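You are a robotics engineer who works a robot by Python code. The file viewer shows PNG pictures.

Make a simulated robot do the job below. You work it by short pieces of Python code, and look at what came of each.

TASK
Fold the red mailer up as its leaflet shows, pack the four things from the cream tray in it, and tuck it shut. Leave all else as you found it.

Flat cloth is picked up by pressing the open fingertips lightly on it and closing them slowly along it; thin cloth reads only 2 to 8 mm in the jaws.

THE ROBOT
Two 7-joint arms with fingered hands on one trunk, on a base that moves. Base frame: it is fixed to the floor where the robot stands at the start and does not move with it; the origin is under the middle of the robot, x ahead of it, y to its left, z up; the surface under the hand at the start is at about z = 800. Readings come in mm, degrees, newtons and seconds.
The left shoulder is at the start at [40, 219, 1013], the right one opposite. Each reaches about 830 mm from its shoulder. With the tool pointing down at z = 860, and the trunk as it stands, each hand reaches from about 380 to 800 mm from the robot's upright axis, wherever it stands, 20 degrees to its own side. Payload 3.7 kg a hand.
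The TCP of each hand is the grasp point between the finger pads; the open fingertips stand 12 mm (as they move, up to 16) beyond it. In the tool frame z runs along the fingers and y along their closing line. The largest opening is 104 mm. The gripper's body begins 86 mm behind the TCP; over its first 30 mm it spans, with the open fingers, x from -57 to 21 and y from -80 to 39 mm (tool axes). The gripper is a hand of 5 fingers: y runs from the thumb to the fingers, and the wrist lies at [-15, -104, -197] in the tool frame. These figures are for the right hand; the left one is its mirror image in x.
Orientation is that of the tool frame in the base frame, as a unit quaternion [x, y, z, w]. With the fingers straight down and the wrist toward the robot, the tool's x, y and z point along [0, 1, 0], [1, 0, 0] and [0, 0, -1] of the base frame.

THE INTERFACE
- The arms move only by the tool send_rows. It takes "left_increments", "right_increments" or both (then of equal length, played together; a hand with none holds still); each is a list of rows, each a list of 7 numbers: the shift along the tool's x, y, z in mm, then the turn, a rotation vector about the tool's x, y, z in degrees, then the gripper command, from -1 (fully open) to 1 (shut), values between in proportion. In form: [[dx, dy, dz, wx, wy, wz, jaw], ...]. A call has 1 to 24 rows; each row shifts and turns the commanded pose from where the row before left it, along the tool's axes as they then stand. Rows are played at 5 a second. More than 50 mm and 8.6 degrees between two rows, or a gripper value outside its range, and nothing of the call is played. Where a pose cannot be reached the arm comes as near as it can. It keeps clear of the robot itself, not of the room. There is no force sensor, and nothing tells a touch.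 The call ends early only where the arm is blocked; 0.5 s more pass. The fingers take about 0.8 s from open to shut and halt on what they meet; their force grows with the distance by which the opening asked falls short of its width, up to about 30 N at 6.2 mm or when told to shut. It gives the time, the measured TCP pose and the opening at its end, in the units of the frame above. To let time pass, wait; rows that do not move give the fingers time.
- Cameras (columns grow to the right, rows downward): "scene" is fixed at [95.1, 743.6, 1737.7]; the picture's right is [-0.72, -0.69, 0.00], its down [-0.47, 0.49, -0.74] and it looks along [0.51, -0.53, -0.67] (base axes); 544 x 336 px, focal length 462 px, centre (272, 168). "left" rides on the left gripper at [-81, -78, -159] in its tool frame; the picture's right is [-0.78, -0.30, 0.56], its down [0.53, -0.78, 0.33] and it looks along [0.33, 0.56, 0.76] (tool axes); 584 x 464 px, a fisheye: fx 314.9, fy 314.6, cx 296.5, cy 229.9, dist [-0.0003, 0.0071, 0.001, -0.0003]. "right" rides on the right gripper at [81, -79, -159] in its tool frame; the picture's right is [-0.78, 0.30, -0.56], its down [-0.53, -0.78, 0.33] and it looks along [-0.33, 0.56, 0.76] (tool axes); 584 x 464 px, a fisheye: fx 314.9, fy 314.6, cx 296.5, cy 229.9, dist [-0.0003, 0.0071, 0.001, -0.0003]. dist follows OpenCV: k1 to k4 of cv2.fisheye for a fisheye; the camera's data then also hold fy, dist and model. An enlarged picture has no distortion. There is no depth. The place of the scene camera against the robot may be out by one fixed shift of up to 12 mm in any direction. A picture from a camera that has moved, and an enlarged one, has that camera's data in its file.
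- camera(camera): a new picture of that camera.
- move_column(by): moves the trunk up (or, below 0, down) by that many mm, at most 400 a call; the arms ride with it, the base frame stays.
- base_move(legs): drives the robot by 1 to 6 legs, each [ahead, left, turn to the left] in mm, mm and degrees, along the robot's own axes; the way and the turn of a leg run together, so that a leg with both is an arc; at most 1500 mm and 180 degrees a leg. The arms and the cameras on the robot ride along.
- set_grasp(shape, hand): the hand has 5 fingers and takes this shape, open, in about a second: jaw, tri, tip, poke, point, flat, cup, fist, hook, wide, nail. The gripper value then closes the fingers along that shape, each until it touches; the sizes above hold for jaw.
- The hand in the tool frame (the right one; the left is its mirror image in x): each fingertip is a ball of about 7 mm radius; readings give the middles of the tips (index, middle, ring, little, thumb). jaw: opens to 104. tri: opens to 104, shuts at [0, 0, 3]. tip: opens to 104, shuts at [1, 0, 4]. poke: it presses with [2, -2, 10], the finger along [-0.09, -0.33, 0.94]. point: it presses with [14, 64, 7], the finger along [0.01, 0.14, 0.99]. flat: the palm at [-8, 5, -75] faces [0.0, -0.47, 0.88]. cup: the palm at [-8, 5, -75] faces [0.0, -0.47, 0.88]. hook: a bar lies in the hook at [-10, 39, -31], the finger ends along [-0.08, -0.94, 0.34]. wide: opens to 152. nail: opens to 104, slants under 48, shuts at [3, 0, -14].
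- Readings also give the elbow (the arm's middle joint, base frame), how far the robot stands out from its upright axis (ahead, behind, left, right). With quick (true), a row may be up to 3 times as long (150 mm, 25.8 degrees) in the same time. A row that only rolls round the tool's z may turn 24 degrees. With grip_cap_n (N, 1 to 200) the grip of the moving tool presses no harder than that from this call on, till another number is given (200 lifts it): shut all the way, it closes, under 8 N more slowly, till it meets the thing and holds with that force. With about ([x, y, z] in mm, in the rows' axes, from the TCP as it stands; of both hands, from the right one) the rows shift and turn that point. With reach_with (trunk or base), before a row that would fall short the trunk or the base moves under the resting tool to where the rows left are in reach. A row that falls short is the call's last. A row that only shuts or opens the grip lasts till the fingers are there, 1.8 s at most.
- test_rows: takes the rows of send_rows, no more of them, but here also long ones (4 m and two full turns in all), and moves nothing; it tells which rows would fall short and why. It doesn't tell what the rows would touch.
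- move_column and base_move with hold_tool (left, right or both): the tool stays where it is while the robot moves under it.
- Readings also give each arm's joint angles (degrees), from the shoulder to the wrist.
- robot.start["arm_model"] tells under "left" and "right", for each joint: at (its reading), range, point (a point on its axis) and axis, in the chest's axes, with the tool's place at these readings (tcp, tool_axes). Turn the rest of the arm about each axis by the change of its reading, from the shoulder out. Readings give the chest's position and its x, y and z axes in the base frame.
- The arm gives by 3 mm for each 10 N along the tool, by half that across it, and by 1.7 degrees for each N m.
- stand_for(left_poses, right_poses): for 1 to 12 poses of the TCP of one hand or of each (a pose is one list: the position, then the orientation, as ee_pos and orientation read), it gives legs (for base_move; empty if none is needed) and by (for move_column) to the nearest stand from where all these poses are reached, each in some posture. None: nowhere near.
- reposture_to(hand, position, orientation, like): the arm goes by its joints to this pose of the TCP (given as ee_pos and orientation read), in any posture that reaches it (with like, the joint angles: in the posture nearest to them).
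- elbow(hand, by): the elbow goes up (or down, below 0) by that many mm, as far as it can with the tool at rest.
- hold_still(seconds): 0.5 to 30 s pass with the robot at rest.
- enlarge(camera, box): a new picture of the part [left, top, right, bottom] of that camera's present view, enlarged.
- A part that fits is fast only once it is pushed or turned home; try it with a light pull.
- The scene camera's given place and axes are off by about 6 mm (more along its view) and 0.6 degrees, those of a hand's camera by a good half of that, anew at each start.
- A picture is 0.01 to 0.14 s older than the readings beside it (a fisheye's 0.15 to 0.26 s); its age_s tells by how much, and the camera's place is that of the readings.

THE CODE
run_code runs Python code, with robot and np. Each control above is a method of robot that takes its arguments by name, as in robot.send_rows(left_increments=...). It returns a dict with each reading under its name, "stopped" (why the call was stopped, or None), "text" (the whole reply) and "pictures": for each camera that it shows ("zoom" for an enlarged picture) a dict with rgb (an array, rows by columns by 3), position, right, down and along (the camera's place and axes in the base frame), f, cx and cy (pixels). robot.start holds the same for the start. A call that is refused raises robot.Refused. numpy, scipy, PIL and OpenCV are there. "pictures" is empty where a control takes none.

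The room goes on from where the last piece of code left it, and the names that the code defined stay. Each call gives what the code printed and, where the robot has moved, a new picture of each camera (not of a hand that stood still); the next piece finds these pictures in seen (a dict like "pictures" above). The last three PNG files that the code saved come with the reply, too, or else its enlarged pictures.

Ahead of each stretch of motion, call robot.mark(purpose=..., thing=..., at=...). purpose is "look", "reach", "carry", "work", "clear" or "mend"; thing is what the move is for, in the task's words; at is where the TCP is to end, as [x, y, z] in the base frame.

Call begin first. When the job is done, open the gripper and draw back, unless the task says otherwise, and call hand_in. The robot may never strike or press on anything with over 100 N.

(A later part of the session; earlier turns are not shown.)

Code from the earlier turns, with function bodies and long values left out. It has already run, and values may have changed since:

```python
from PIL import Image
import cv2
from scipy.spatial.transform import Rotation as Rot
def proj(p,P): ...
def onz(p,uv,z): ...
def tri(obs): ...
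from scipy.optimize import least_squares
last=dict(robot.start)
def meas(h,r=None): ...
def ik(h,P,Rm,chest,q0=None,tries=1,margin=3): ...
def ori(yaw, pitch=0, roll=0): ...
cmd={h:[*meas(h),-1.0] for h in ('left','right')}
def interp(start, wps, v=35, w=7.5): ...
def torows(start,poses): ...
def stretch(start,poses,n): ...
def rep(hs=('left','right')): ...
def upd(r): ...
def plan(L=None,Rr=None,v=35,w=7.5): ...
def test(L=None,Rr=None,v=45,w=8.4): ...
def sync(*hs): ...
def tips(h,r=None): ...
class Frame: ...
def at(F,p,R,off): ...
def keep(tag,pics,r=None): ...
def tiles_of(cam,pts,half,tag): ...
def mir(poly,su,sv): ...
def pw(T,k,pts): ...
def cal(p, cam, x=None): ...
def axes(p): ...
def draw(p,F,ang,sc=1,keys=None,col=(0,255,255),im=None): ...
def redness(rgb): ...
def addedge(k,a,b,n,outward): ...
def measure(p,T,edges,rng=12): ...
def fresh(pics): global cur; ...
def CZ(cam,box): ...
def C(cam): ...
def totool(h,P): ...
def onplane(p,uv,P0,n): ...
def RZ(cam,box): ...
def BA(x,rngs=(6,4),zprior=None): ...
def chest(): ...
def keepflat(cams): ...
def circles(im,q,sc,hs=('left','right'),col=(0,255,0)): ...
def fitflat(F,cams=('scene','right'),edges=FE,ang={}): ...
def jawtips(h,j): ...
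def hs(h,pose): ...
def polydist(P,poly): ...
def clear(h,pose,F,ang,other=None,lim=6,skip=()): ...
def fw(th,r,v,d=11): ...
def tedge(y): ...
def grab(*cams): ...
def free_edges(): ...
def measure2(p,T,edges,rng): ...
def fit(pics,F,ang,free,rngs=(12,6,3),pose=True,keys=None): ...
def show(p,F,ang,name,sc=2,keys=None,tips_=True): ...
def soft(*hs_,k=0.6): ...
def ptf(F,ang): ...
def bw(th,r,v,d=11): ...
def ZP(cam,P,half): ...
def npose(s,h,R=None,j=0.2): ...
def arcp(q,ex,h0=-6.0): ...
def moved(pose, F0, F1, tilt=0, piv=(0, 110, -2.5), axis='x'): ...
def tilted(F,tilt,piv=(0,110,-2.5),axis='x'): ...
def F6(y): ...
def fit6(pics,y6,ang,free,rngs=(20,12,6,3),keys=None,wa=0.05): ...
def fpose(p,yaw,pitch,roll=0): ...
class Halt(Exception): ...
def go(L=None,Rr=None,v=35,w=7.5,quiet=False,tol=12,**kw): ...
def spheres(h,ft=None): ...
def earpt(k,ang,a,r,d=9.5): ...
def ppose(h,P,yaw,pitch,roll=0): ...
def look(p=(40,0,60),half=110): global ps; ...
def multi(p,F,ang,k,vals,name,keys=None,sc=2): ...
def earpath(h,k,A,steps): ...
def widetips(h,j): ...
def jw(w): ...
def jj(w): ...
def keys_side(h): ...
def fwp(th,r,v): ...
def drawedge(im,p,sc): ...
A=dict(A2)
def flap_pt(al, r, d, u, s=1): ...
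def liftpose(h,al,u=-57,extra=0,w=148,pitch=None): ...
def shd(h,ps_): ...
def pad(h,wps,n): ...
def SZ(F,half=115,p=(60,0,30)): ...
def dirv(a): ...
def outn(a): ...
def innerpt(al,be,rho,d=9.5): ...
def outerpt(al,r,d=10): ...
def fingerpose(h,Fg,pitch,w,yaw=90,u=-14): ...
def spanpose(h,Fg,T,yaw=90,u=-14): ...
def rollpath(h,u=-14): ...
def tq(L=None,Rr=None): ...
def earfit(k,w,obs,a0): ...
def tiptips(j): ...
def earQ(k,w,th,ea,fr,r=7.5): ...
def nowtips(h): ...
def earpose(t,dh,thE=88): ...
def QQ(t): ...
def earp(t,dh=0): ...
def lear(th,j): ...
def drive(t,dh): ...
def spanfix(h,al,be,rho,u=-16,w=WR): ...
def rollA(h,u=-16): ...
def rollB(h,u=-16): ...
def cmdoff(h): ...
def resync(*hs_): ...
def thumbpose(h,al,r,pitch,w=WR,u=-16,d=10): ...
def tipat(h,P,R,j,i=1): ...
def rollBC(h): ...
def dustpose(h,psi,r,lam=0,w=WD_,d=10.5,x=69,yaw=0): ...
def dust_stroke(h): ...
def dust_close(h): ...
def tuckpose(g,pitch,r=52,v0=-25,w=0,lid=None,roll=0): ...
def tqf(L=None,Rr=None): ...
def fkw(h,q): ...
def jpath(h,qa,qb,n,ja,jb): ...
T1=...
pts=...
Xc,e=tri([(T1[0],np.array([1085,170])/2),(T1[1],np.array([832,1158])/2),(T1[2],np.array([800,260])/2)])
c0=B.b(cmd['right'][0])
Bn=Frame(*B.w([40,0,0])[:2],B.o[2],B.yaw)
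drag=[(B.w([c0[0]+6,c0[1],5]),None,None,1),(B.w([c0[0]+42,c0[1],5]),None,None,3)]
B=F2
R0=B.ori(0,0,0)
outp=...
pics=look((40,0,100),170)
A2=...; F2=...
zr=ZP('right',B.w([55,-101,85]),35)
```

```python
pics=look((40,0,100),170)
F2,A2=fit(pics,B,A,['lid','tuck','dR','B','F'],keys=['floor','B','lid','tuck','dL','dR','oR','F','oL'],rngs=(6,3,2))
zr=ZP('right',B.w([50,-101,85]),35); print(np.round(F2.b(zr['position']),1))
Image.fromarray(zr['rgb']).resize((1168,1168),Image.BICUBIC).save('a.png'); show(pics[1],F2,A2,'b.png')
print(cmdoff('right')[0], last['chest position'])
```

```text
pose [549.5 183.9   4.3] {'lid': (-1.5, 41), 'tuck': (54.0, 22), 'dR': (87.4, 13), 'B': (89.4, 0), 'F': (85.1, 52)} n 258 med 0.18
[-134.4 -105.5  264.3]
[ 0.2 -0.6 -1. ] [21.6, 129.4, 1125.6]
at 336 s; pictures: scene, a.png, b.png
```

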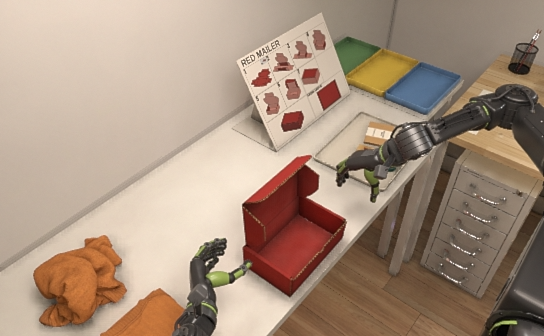

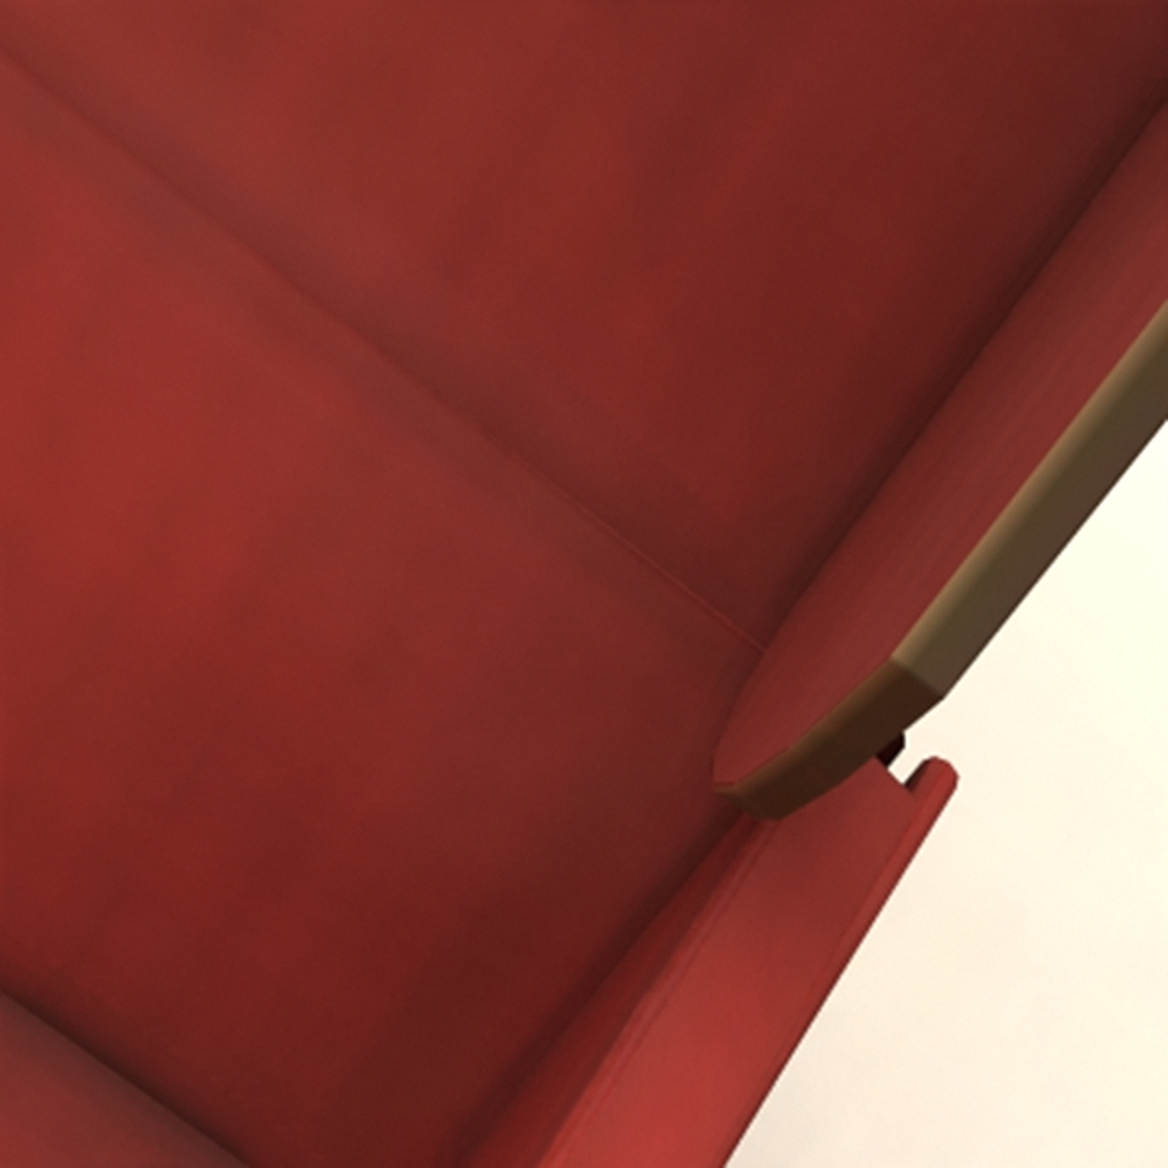

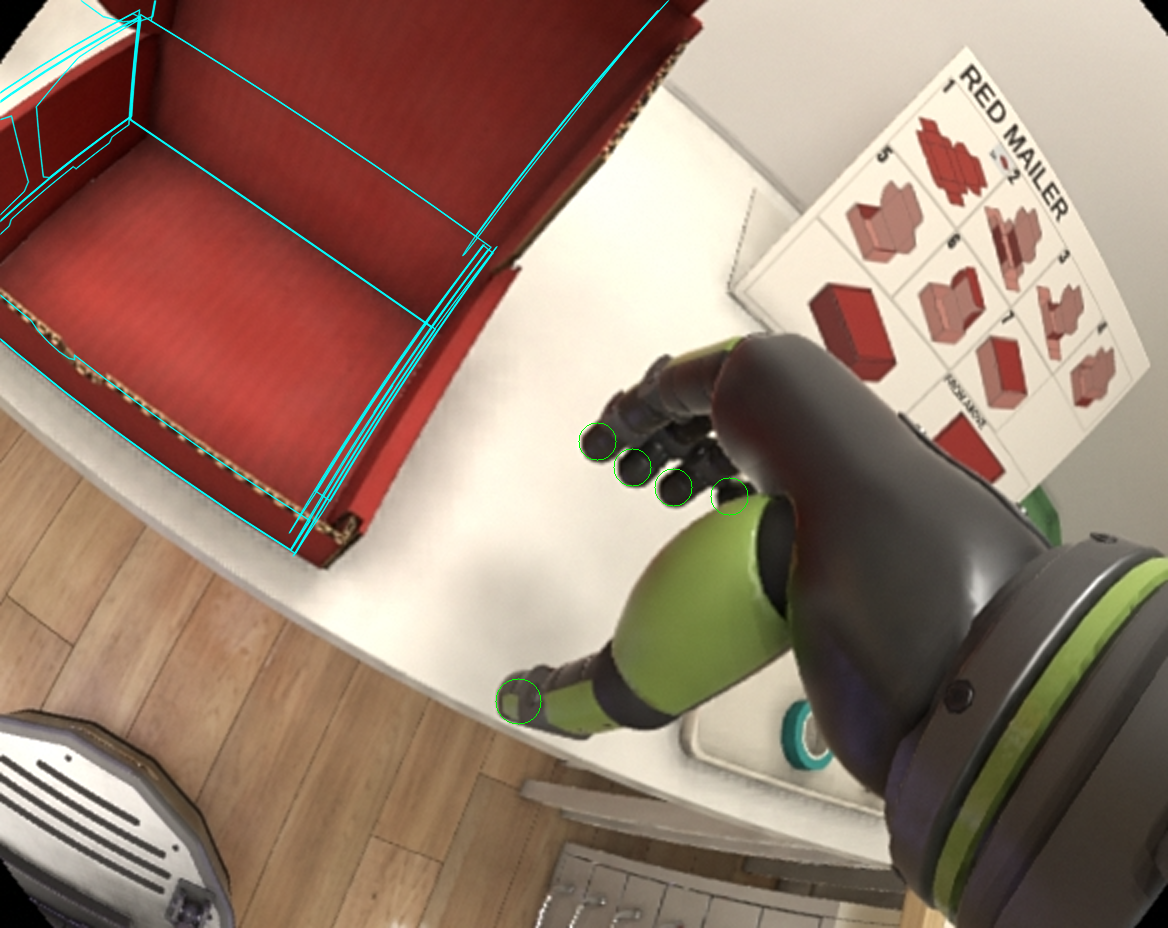

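```python
B=Frame(549.3,183.7,B.o[2],4.3); A.update(B=87,lid=1.5,tuck=54,dR=87.4,dL=88.5,F=85)
Re=ori(24,0,0); hov=(np.array([657,-345,868.])+Re.apply([4,0,0]),Re,jw(100))
mid=(np.array([575,-170,905.]),ori(14,0,0),jw(92))
print(tq(Rr=[mid,hov]), shd('right',hov), shd('right',(hov[0]-[0,0,55],Re)))
r=go(Rr=[mid,(hov[0]+[-6,14,8],Re,jw(100)),hov+(1,),hov+(1,)],v=45)
grab('right','scene'); pr=C('right')
ze=ZP('right',np.array([657,-345,810.]),130)
Image.fromarray(ze['rgb']).resize((1168,1168),Image.BICUBIC).save('a.png')
def rect(c,sz,yaw,z):
    R=Rot.from_euler('z',yaw,degrees=True); return np.array([np.r_[c,z]+R.apply([a*sz[0]/2,b*sz[1]/2,0]) for a,b in [(1,1),(-1,1),(-1,-1),(1,-1)]])
print(np.round(proj(ze,rect([657,-345],[80,110],24,810.5))*2))
```

```text
('every row is in reach', 9) 591.7637036564546 599.8960584678018
right tcp [ 656.1 -341.9  868.8] err [ 1.  -0.4  0.8] rot [ 0.2 -0.3 -0.2] w 97.9 q [ 78  55 -77  39 111 -60 -49] elb [ 284 -320 1087]
[[524. 186.]
 [305. 500.]
 [765. 770.]
 [882. 447.]]
at 339 s; pictures: scene, right, a.png
```

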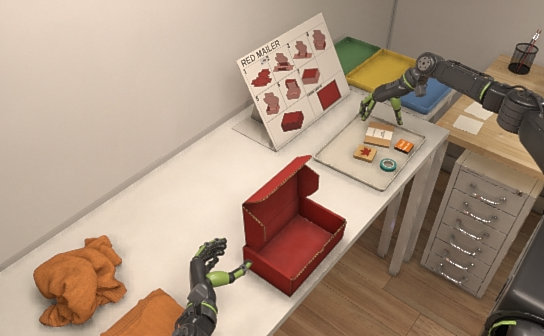

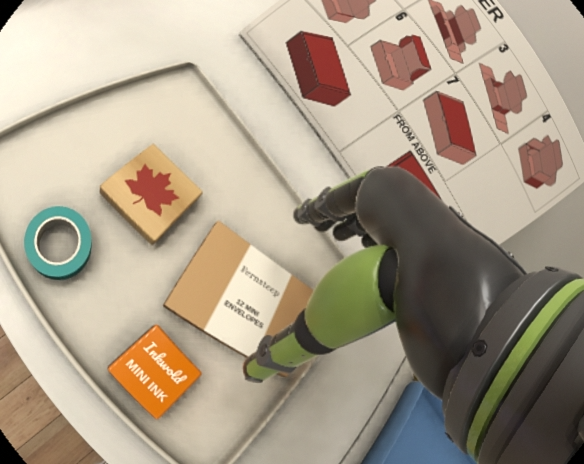

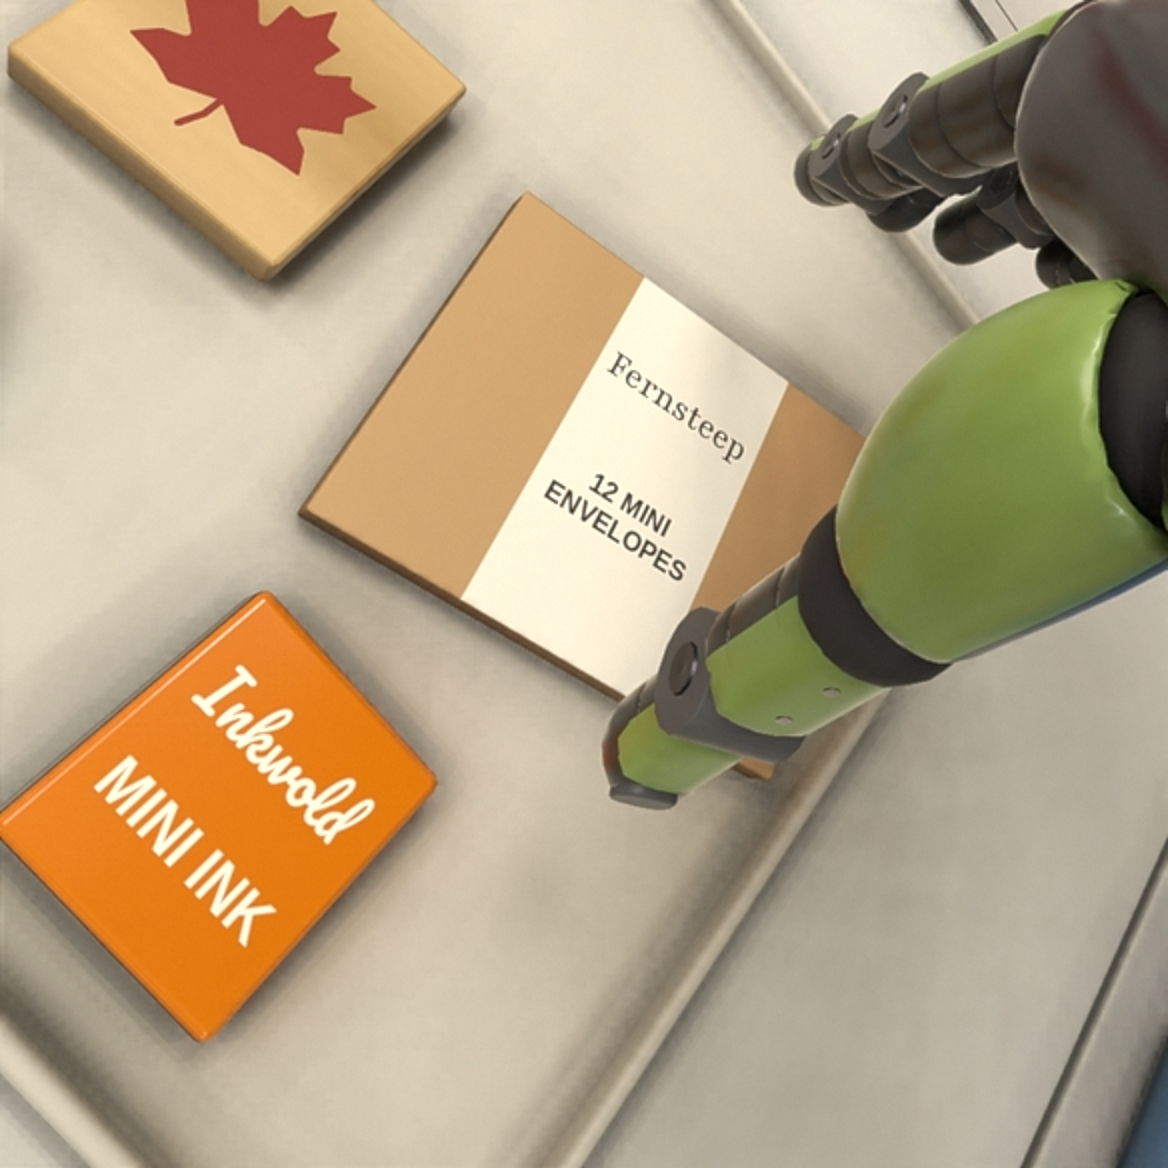

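```python
zt=ZP('right',np.array([595,-245,815.]),100)
Image.fromarray(zt['rgb']).resize((1168,1168),Image.BICUBIC).save('a.png')
near={'e1':(527,192),'e2':(304,508),'e3':(770,768),'k1':(264,589),'k4':(439,782),'k3':(203,1043),'k2':(-5,830),'sa':(467,89),'sb':(274,267),'sc':(8,47)}
for k,q in near.items():
    o=(ze,np.array(q)/2.)
    print(k,'right+right',np.round(tri([o,(T1[1],np.array(pts[k][1])/2)])[0],1),'right+scene',np.round(tri([o,(T1[0],np.array(pts[k][0])/2)])[0],1), np.round(onz(ze,np.array(q)/2.,{'e':810.5,'k':815,'s':816}[k[0]]),1))
```

```text
e1 right+right [ 671.4 -279.6  808.3] right+scene [ 669.4 -280.2  811.2] [ 670.9 -280.   810.5]
e2 right+right [ 598.  -312.2  808. ] right+scene [ 596.3 -312.4  811.8] [ 597.3 -312.2  810.5]
e3 right+right [ 643.9 -412.8  807.8] right+scene [ 641.1 -410.7  813.2] [ 643.9 -412.   810.5]
k1 right+right [ 584.7 -320.2  811.9] right+scene [ 583.6 -320.1  815.6] [ 584.  -320.1  815. ]
k4 right+right [ 590.8 -366.3  811. ] right+scene [ 588.9 -365.3  815.6] [ 589.7 -365.2  815. ]
k3 right+right [ 545.1 -371.5  811.5] right+scene [ 544.3 -370.8  814.7] [ 544.6 -370.6  815. ]
k2 right+right [ 539.5 -327.1  811.2] right+scene [ 538.9 -327.   814.1] [ 539.1 -326.9  815. ]
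sa right+right [ 670.4 -254.2  813.6] right+scene [ 667.8 -255.1  816.7] [ 669.3 -254.8  816. ]
sb right+right [ 615.  -271.   813.6] right+scene [ 613.5 -271.8  816.6] [ 614.5 -271.5  816. ]
sc right+right [ 597.7 -215.7  814. ] right+scene [ 596.7 -216.6  815.3] [ 597.7 -216.5  816. ]
at 339 s; pictures: a.png
```

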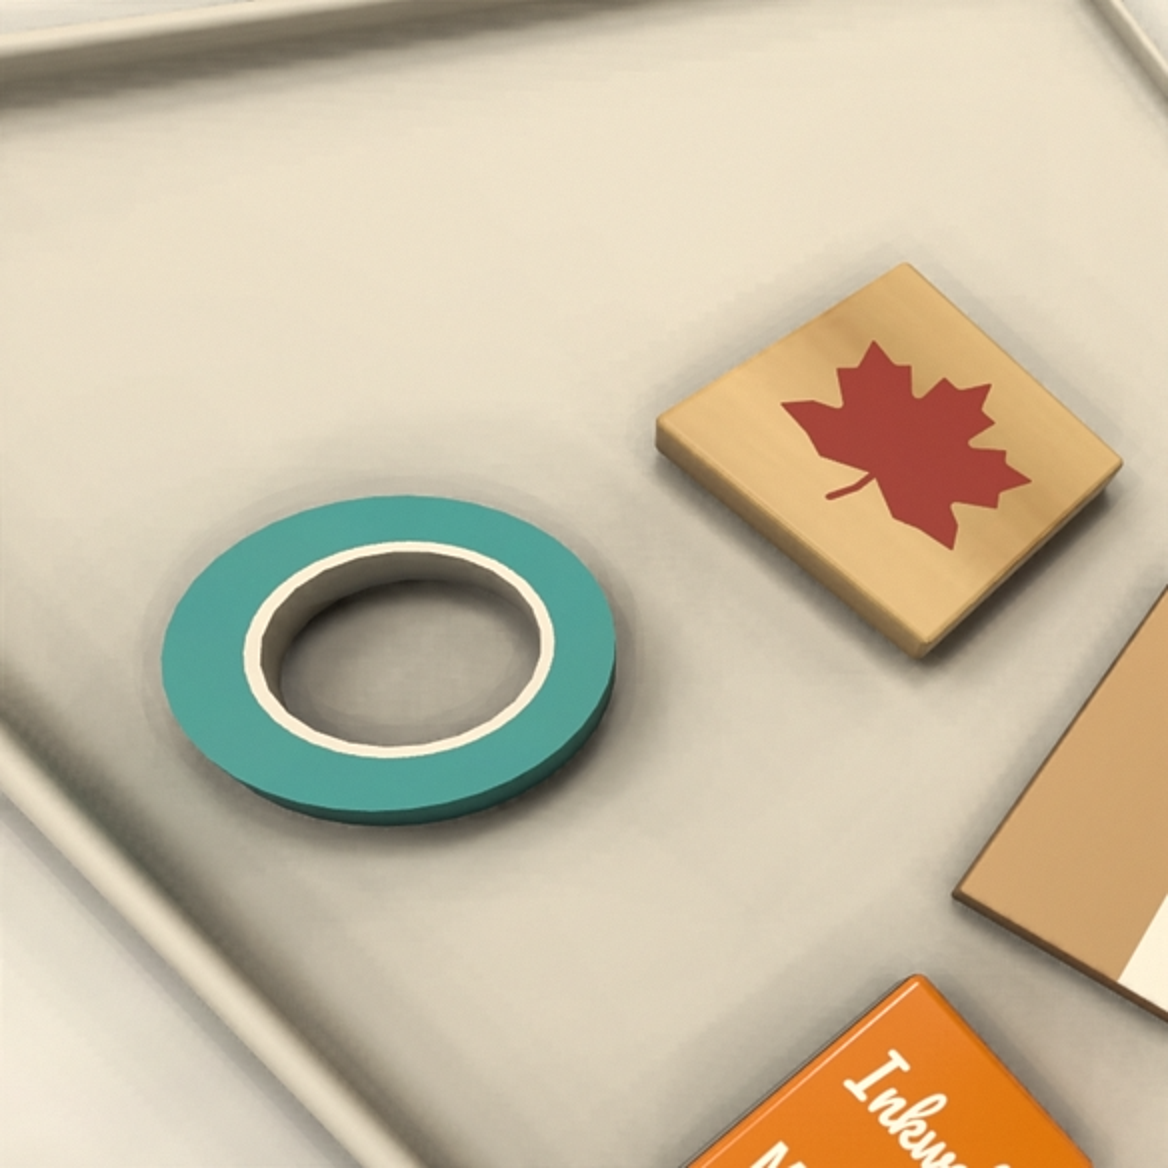

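```python
Q=np.array([onz(zt,np.array(q)/2.,816) for q in [(162,660),(615,640),(410,495),(370,810),(240,545),(560,550),(235,778),(540,755)]])
s=least_squares(lambda y:np.hypot(Q[:,0]-y[0],Q[:,1]-y[1])-y[2],[552,-238,25]); print('tape',np.round(s.x,1),np.round(s.fun,1)); TAPE=s.x
Re=ori(24.3,0,0); g=np.array([657.6,-346,813.0])+Re.apply([5,0,0])
wp=[(g+[0,0,22],Re,jw(93),1),(g+[0,0,5],Re,jw(93),1),(g,Re,jw(93),1)]
print(tq(Rr=wp))
r=go(Rr=wp,grip_cap_n=12)
print(last['right_fingertips'])
r=go(Rr=[(g,Re,1,1)])
print(last['right_fingertips'])
grab('right'); Image.fromarray(C('right')['rgb']).resize((1168,928),Image.BICUBIC).save('a.png')
```

```text
tape [ 553.  -238.6   23.8] [-0.   0.5  0.4  0.1 -0.3 -0.4  0.2 -0.5]
('every row is in reach', 3)
right tcp [ 654.9 -343.3  816. ] err [-0.3 -1.7  3. ] rot [ 0.2 -0.3 -0. ] w 93.6 q [ 72  50 -73  30 113 -57 -57] elb [ 299 -305 1062]
[[6.0, 49.3, 6.1], [-10.8, 50.7, 4.1], [-28.1, 55.7, 1.4], [-42.9, 52.8, -16.7], [0.0, -45.2, 4.9]]
right tcp [ 655.4 -343.2  815.9] err [ 0.2 -1.6  2.9] rot [ 0.1 -0.2 -0. ] w 86.6 q [ 72  50 -74  30 113 -57 -57] elb [ 298 -301 1059]
[[6.1, 47.8, 5.5], [-11.3, 49.9, 4.3], [-27.5, 46.4, 0.8], [-42.4, 44.9, -13.4], [0.3, -44.3, 4.0]]
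at 341 s; pictures: scene, right, a.png
```

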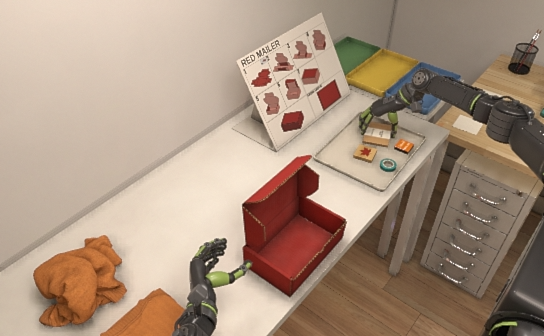

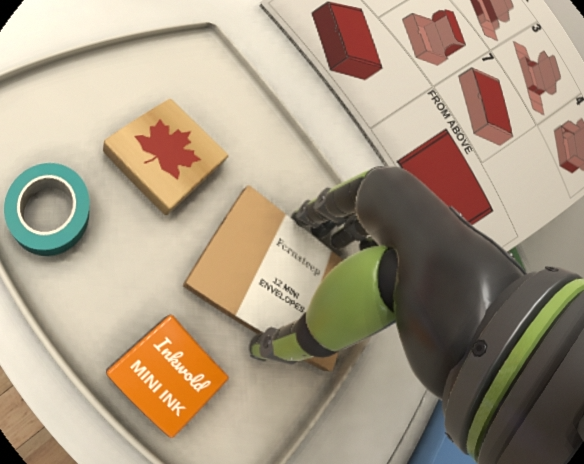

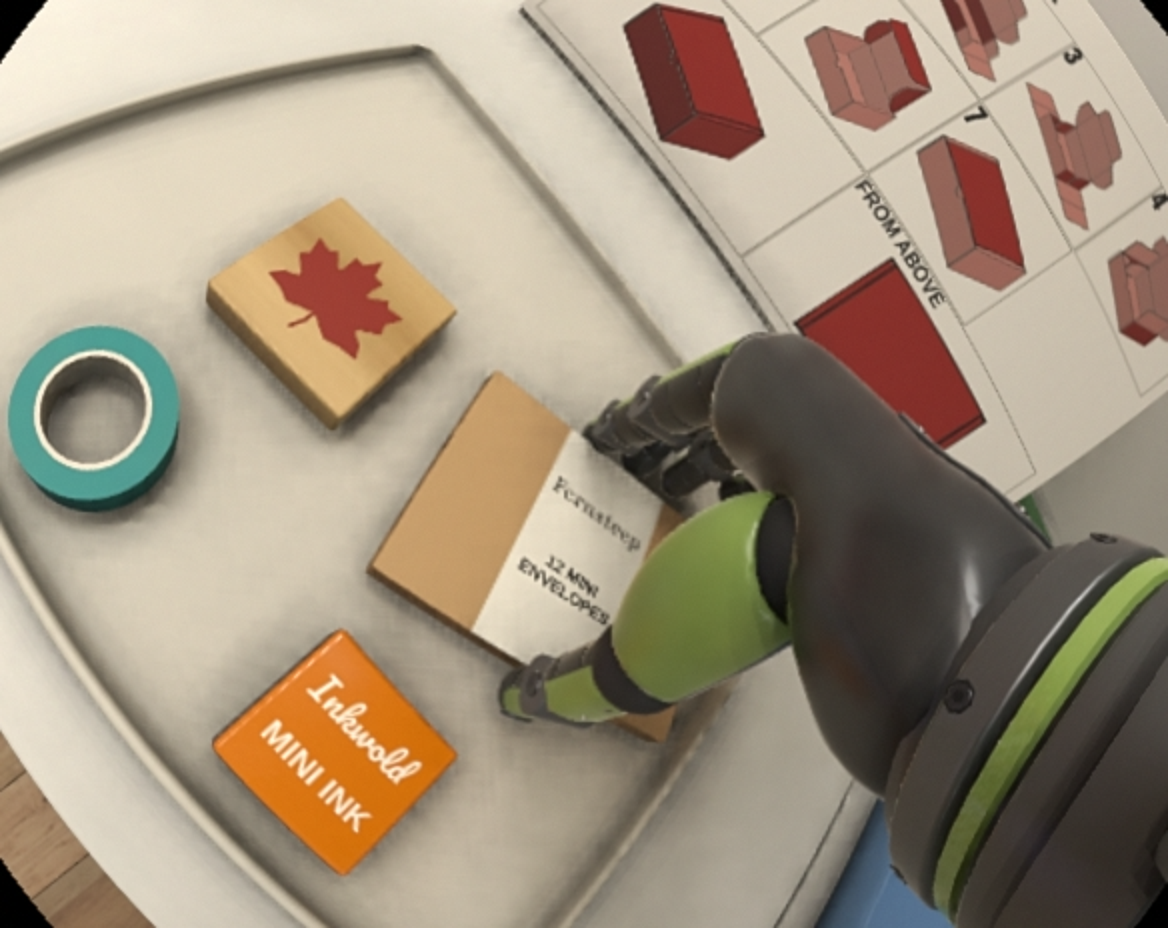

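```python
robot.mark(purpose='carry',thing='pack of envelopes',at=list(map(float,B.w([-2,36,13]))))
r=go(Rr=[(g+[0,0,4],Re,1,1),(g+[0,0,12],Re,1,1),(g+[-2,2,26],Re,1,1),(g+[-6,8,45],Re,1,1)])
print(last['right_fingertips'])
grab('right','scene'); Image.fromarray(C('right')['rgb']).resize((1168,928),Image.BICUBIC).save('a.png')
zs=ZP('scene',g+[0,0,40],45); Image.fromarray(zs['rgb']).resize((1088,672),Image.BICUBIC).save('b.png')
```

```text
right tcp [ 649.  -334.1  857.1] err [-0.2 -0.5 -0.9] rot [ 0.2 -0.3 -0. ] w 82.1 q [ 76  57 -78  43 111 -57 -48] elb [ 278 -326 1082]
[[5.5, 46.8, 4.0], [-11.3, 47.0, 4.2], [-28.3, 46.3, 0.1], [-41.5, 45.7, -14.7], [1.2, -43.2, 4.5]]
at 342 s; pictures: scene, right, a.png, b.png
```

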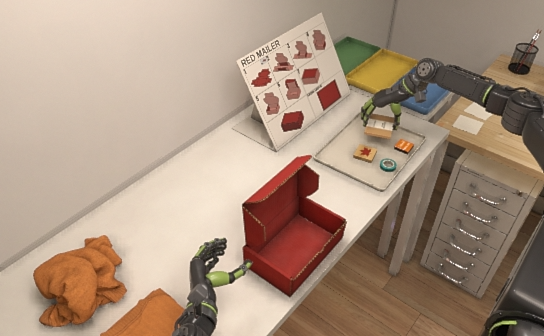

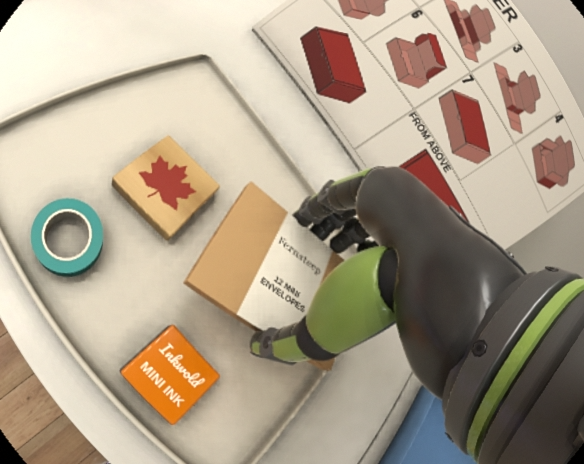

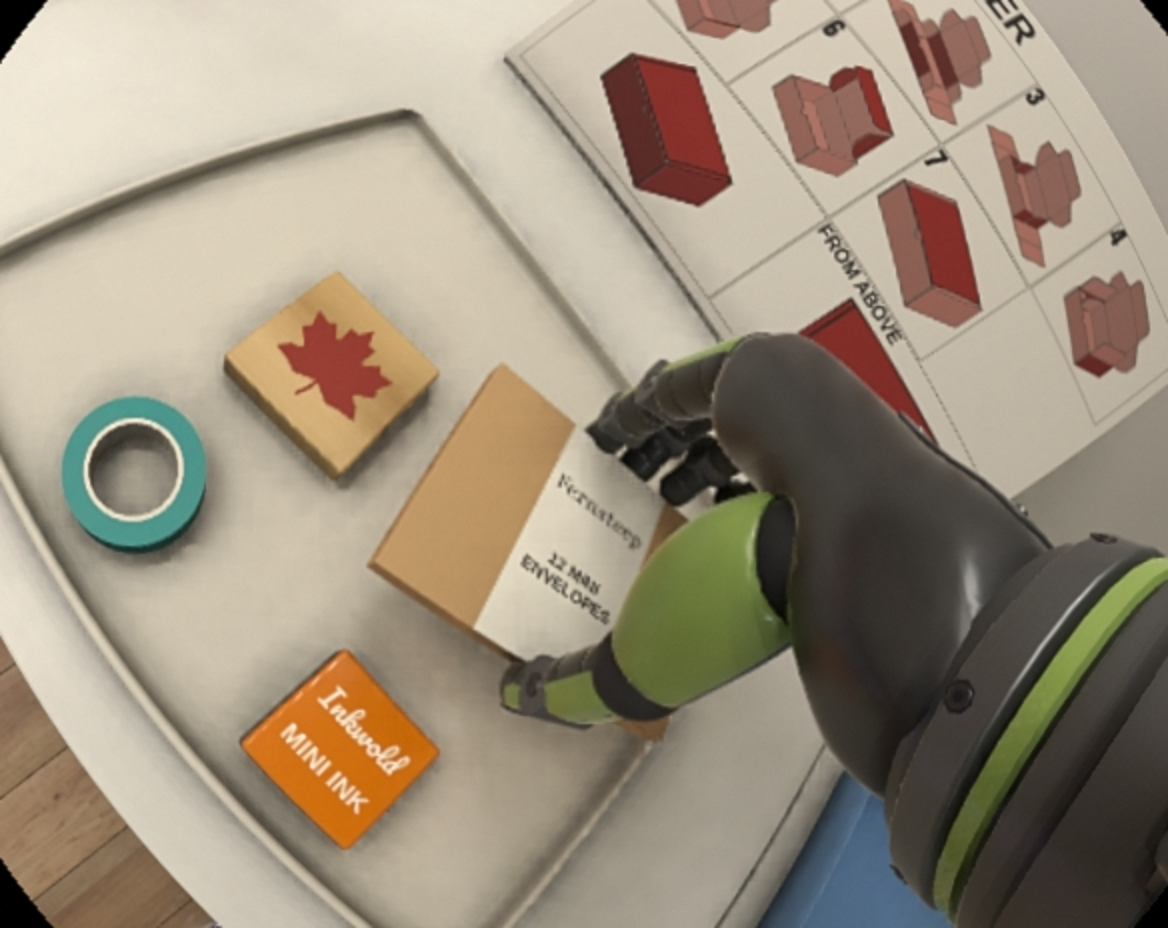

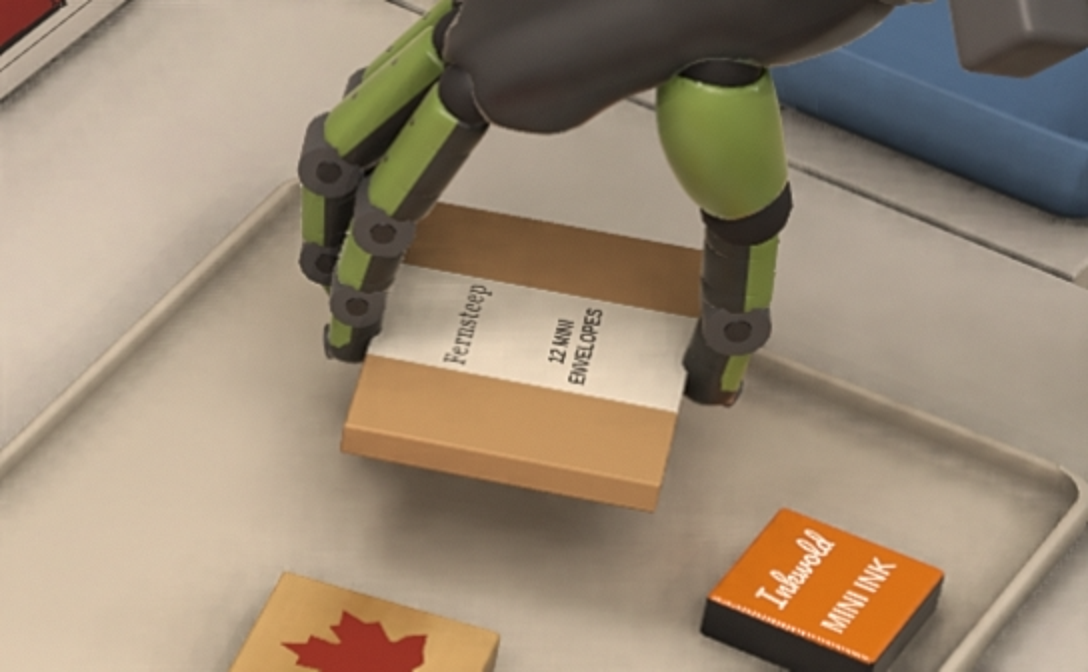

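```python
R0=B.ori(0,0,0)
def chk(wps,w,lim=8):
    for q in interp(cmd['right'],wps):
        c=clear('right',(q[0],q[1],jw(w) if w else q[2]),B,A,cmd['left'],lim=lim)
        if c: print(np.round(B.b(q[0])),c)
def carry_in(v,u,hz,ucross,R=None):
    R=R0 if R is None else R
    return [(B.w([ucross+4,-175,108]),R,1),(B.w([ucross,-50,108]),R,1),(B.w([(ucross+u)/2+6,(v-50)/2+8 if v>-20 else v,104]),R,1),(B.w([u,v,88]),R,1),(B.w([u,v,hz+9]),R,1),(B.w([u,v,hz]),R,1,2)]
wp=[(np.array([590,-190,900.]),ori(14,0,0),1)]+carry_in(36,-4,13,-72)
print(tq(Rr=wp)); chk(wp,77)
```

```text
('every row is in reach', 20)
[-4. 36. 22.] B/middle16:8
[-4. 36. 18.] floor/middle10:6 B/middle16:7
[-4. 36. 13.] floor/middle10:2 F/thumb43:8 B/middle16:7 table/middle10:5
at 342 s; pictures: scene
```

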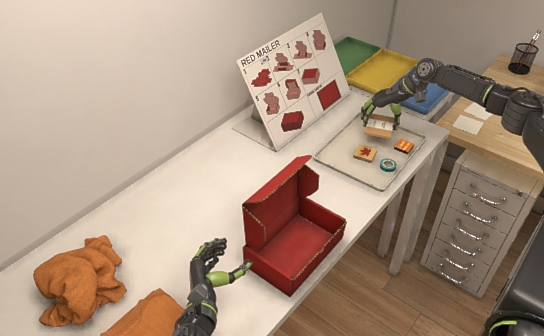

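```python
r=go(Rr=wp,v=38)
print(last['right_fingertips'], np.round(B.b(meas('right')[0]),1))
pics=look((0,0,60),120)
show(pics[1],B,A,'a.png',keys=['floor','B','F','iL','iR']); show(pics[0],B,A,'b.png',keys=['floor','B','F','iL','iR'])
```

```text
right tcp [543.4 220.2 815.5] err [ 0.8  0.9 -0.6] rot [0.4 0.1 0.3] w 82.4 q [ 78  10 -95  88  41 -74  82] elb [ 386  -98 1055]
[[5.5, 46.8, 4.0], [-10.3, 47.1, 3.6], [-28.3, 46.3, 0.1], [-41.5, 45.7, -14.7], [-0.1, -42.4, 3.8]] [-3.1 36.8 12.4]
at 348 s; pictures: scene, right, a.png, b.png
```

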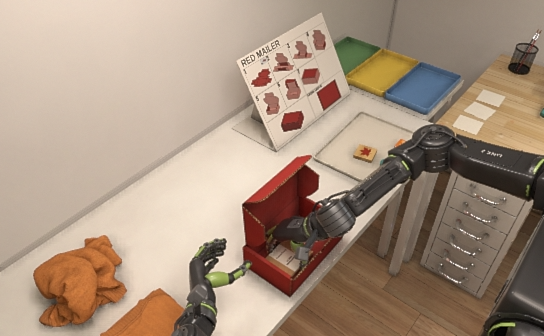

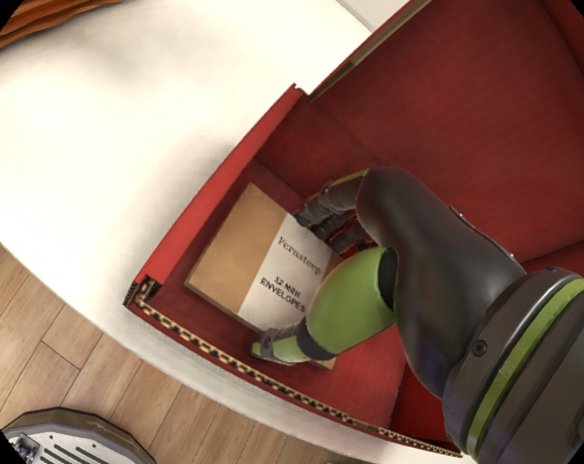

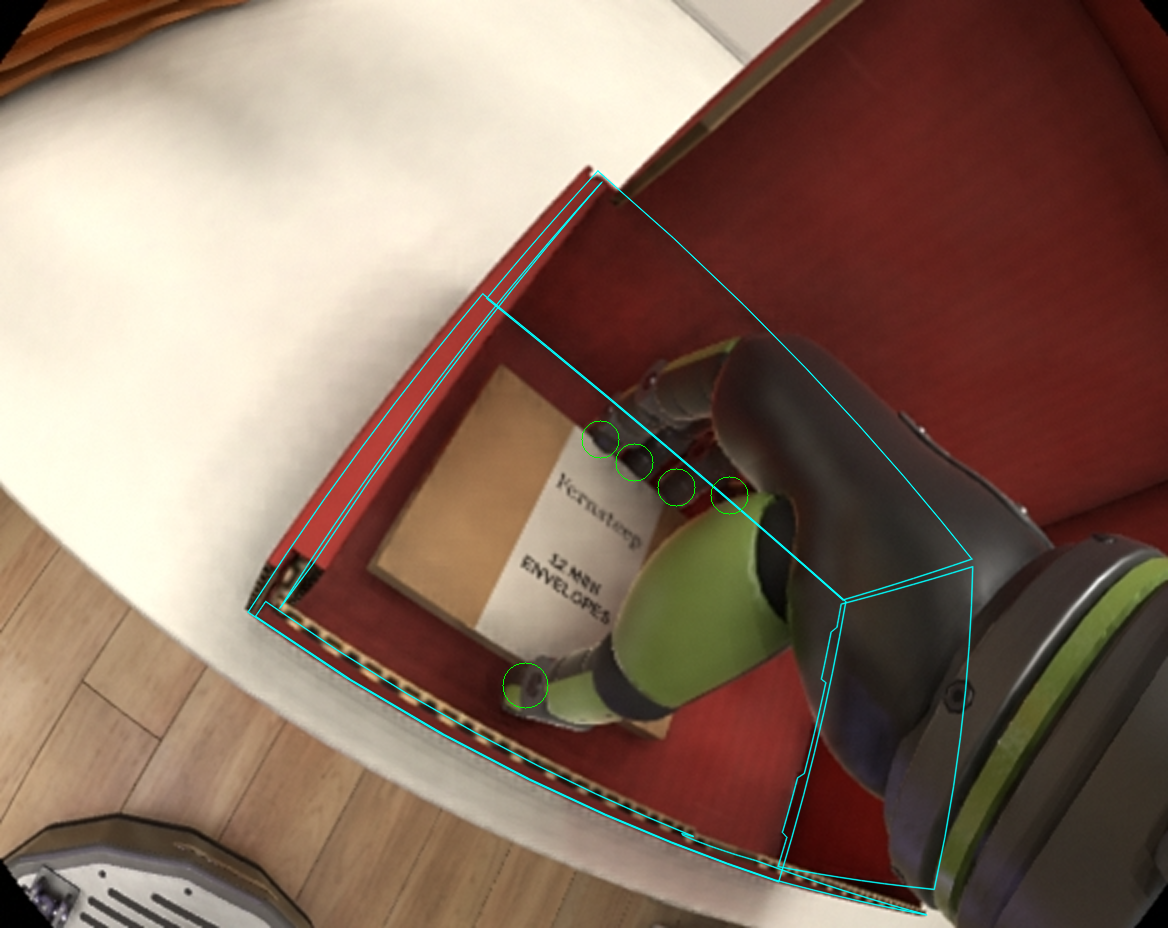

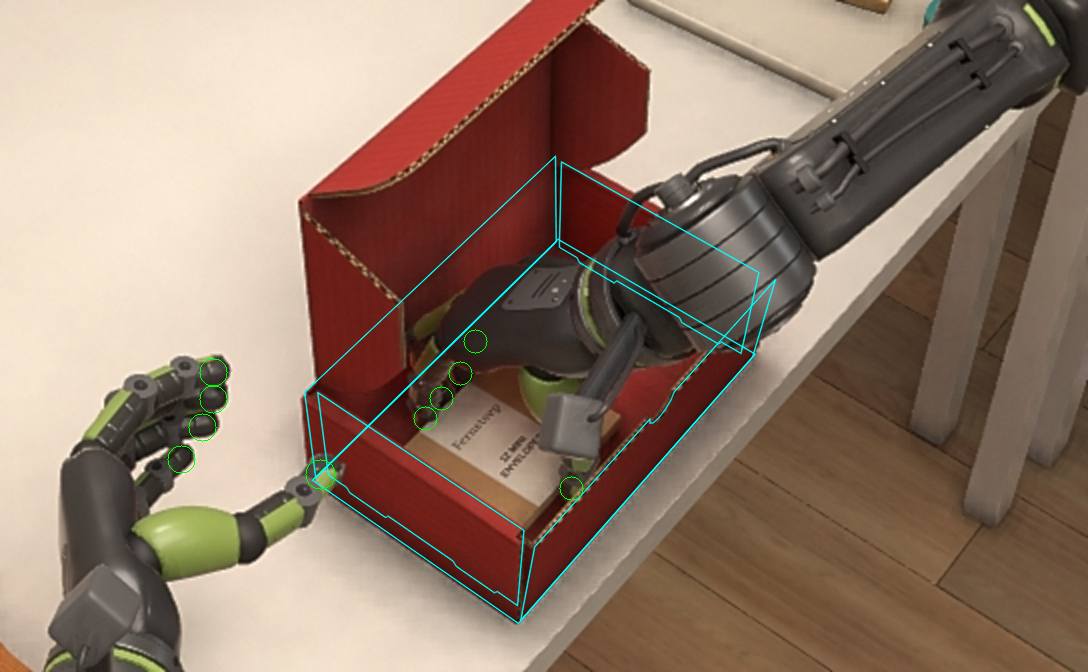

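```python
def leave(u,v,hz,wo,wn,ucross):
    return [(B.w([u,v,hz+0.5]),R0,jw(wo),2),(B.w([u,v,hz+22]),R0,jw(wo),1),(B.w([u-8,v-3,92]),R0,jw(wn),2),(B.w([ucross+6,min(v-45,-35),108]),R0,jw(wn)),(B.w([ucross,-120,110]),R0,jw(wn)),(B.w([ucross+8,-180,106]),R0,jw(wn))]
Rs=ori(17,0,0); g=np.array([633.5,-235.6,815.6])+Rs.apply([8,1,0])
wp=leave(-4,36,13,87,68,-66)+[(np.array([590,-150,885.]),ori(12,0,0),jw(69)),(g+[-3,6,42],Rs,jw(69)),(g+[0,0,18],Rs,jw(69),1),(g,Rs,jw(69),2)]
print(tq(Rr=wp)); chk(wp,None)
robot.mark(purpose='reach',thing='stamp in the cream tray',at=list(map(float,g)))
r=go(Rr=wp[:-2],v=45)
grab('right','scene'); pr=C('right')
im=pr['rgb'].copy(); im=cv2.resize(im,None,fx=2,fy=2,interpolation=cv2.INTER_CUBIC)
cv2.polylines(im,[np.round(proj(pr,rect([633.5,-235.6],[58.4,58.4],17,816))*2).astype(np.int32)],True,(0,255,255),1)
Image.fromarray(im).save('a.png')
zs=SZ(B,120,(0,0,60)); show(zs,B,A,'b.png',keys=['floor','B','F','iL','iR'])
```

```text
('every row is in reach', 20)
[-4. 36. 13.] floor/middle10:2 table/middle10:5
[-4. 36. 14.] floor/middle10:2 F/thumb43:5 B/middle16:6 table/middle10:6
[-4. 36. 35.] F/thumb43:7 B/middle16:7 lid/middle16:7
[  51. -417.   12.] table/middle10:5
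right tcp [ 627.2 -226.   855.9] err [-0.7 -4.  -1.7] rot [ 0.3 -0.2  0.1] w 68.0 q [ 79  63 -86  76  95 -46 -13] elb [ 253 -349 1093]
at 353 s; pictures: scene, right, a.png, b.png
```

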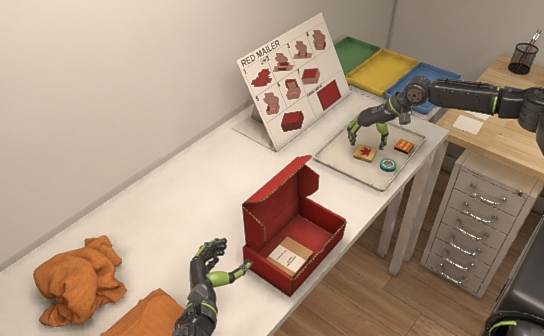

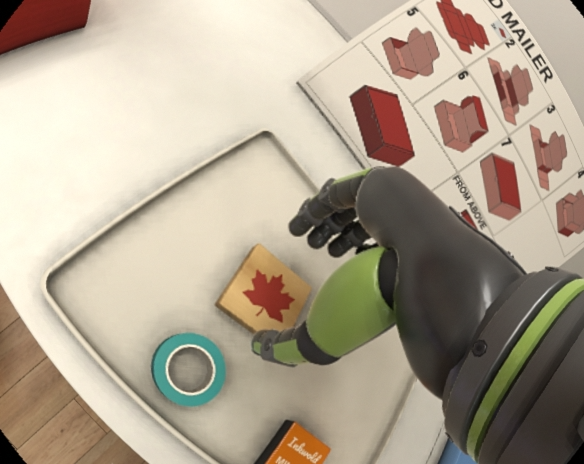

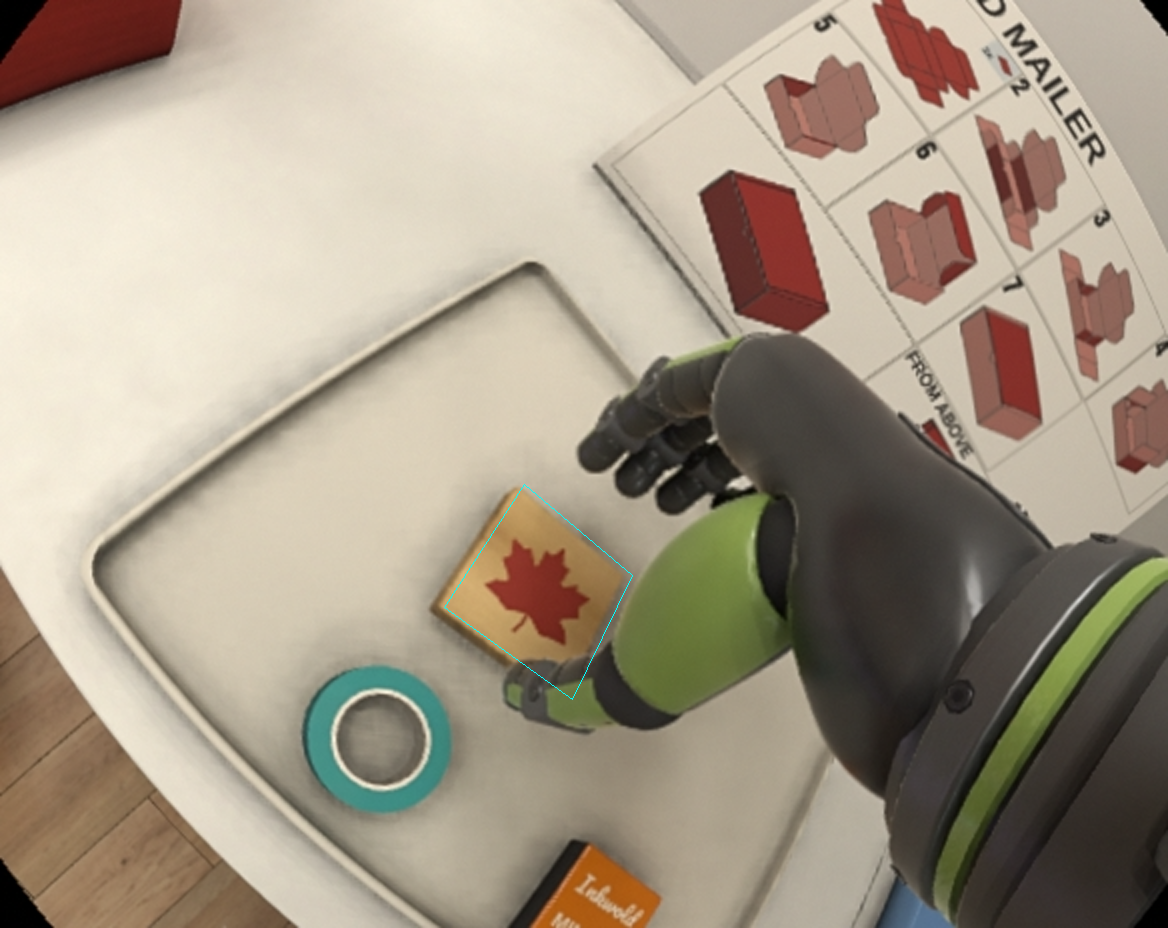

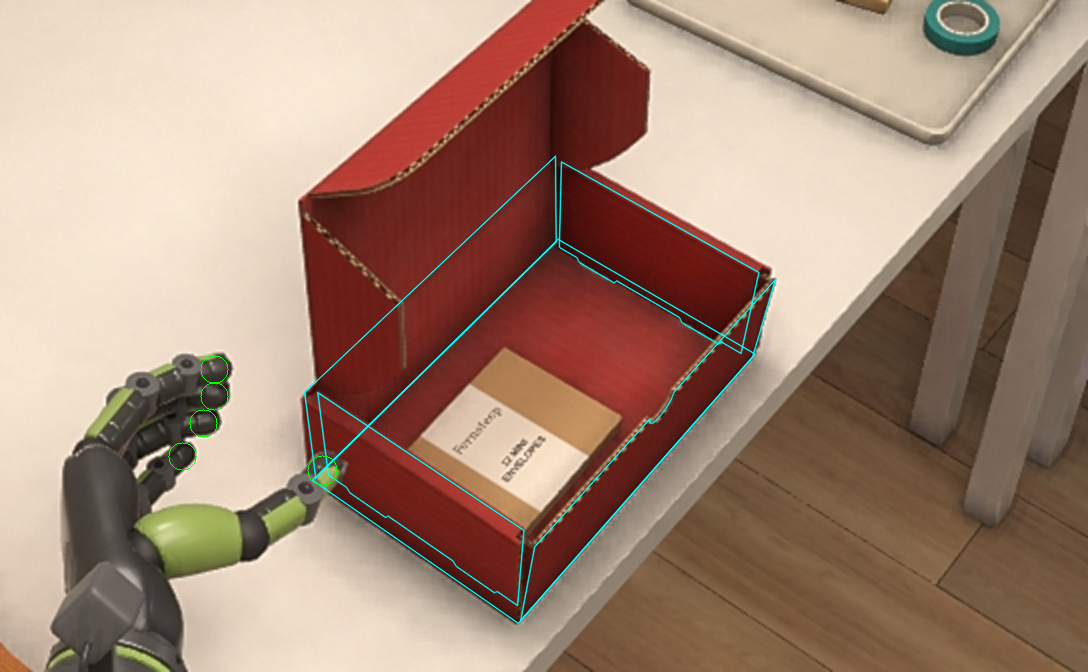

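```python
r=go(Rr=wp[-2:]); print(last['right_fingertips'])
r=go(Rr=[(g,Rs,1,1)],grip_cap_n=12); print(last['right_fingertips']); zg=meas('right')[0][2]
robot.mark(purpose='carry',thing='stamp',at=list(map(float,B.w([-2,62,21]))))
r=go(Rr=[(g+[0,0,8],Rs,1,1),(g+[-2,3,24],Rs,1,1),(g+[-8,14,46],Rs,1,1)]); print(last['right_fingertips'])
zs=ZP('scene',g+[0,0,40],45); Image.fromarray(zs['rgb']).resize((1088,672),Image.BICUBIC).save('b.png')
wp=[(np.array([580,-130,897.]),ori(11,0,0),1)]+carry_in(61,-2,zg-803+8.3,-62)
print(tq(Rr=wp)); chk(wp,56)
```

```text
right tcp [ 630.7 -229.6  815.2] err [-0.2 -1.6 -0.4] rot [ 0.3 -0.2  0.1] w 67.8 q [ 74  61 -86  71  96 -41 -17] elb [ 258 -341 1078]
[[5.5, 40.8, 3.9], [-10.8, 40.2, 4.1], [-27.6, 41.7, -0.4], [-42.7, 42.8, -11.9], [0.4, -41.6, 3.5]]
right tcp [ 630.  -228.8  815.5] err [-0.9 -0.8 -0.1] rot [ 0.2 -0.1  0.1] w 56.8 q [ 74  61 -86  71  96 -42 -17] elb [ 258 -341 1078]
[[5.5, 34.7, 4.4], [-10.2, 33.4, 4.1], [-27.1, 32.6, 0.0], [-41.6, 34.9, -9.5], [0.0, -36.8, 3.8]]
right tcp [ 625.9 -214.9  859. ] err [ 3.  -0.9 -2.6] rot [ 0.2 -0.1  0.1] w 51.9 q [ 78  63 -85  78  92 -46 -10] elb [ 249 -347 1093]
[[5.4, 32.8, 4.0], [-10.8, 30.8, 4.7], [-27.7, 28.5, 0.5], [-43.2, 42.7, -12.2], [-0.1, -35.6, 2.9]]
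('every row is in reach', 18)
at 356 s; pictures: scene, right, b.png
```

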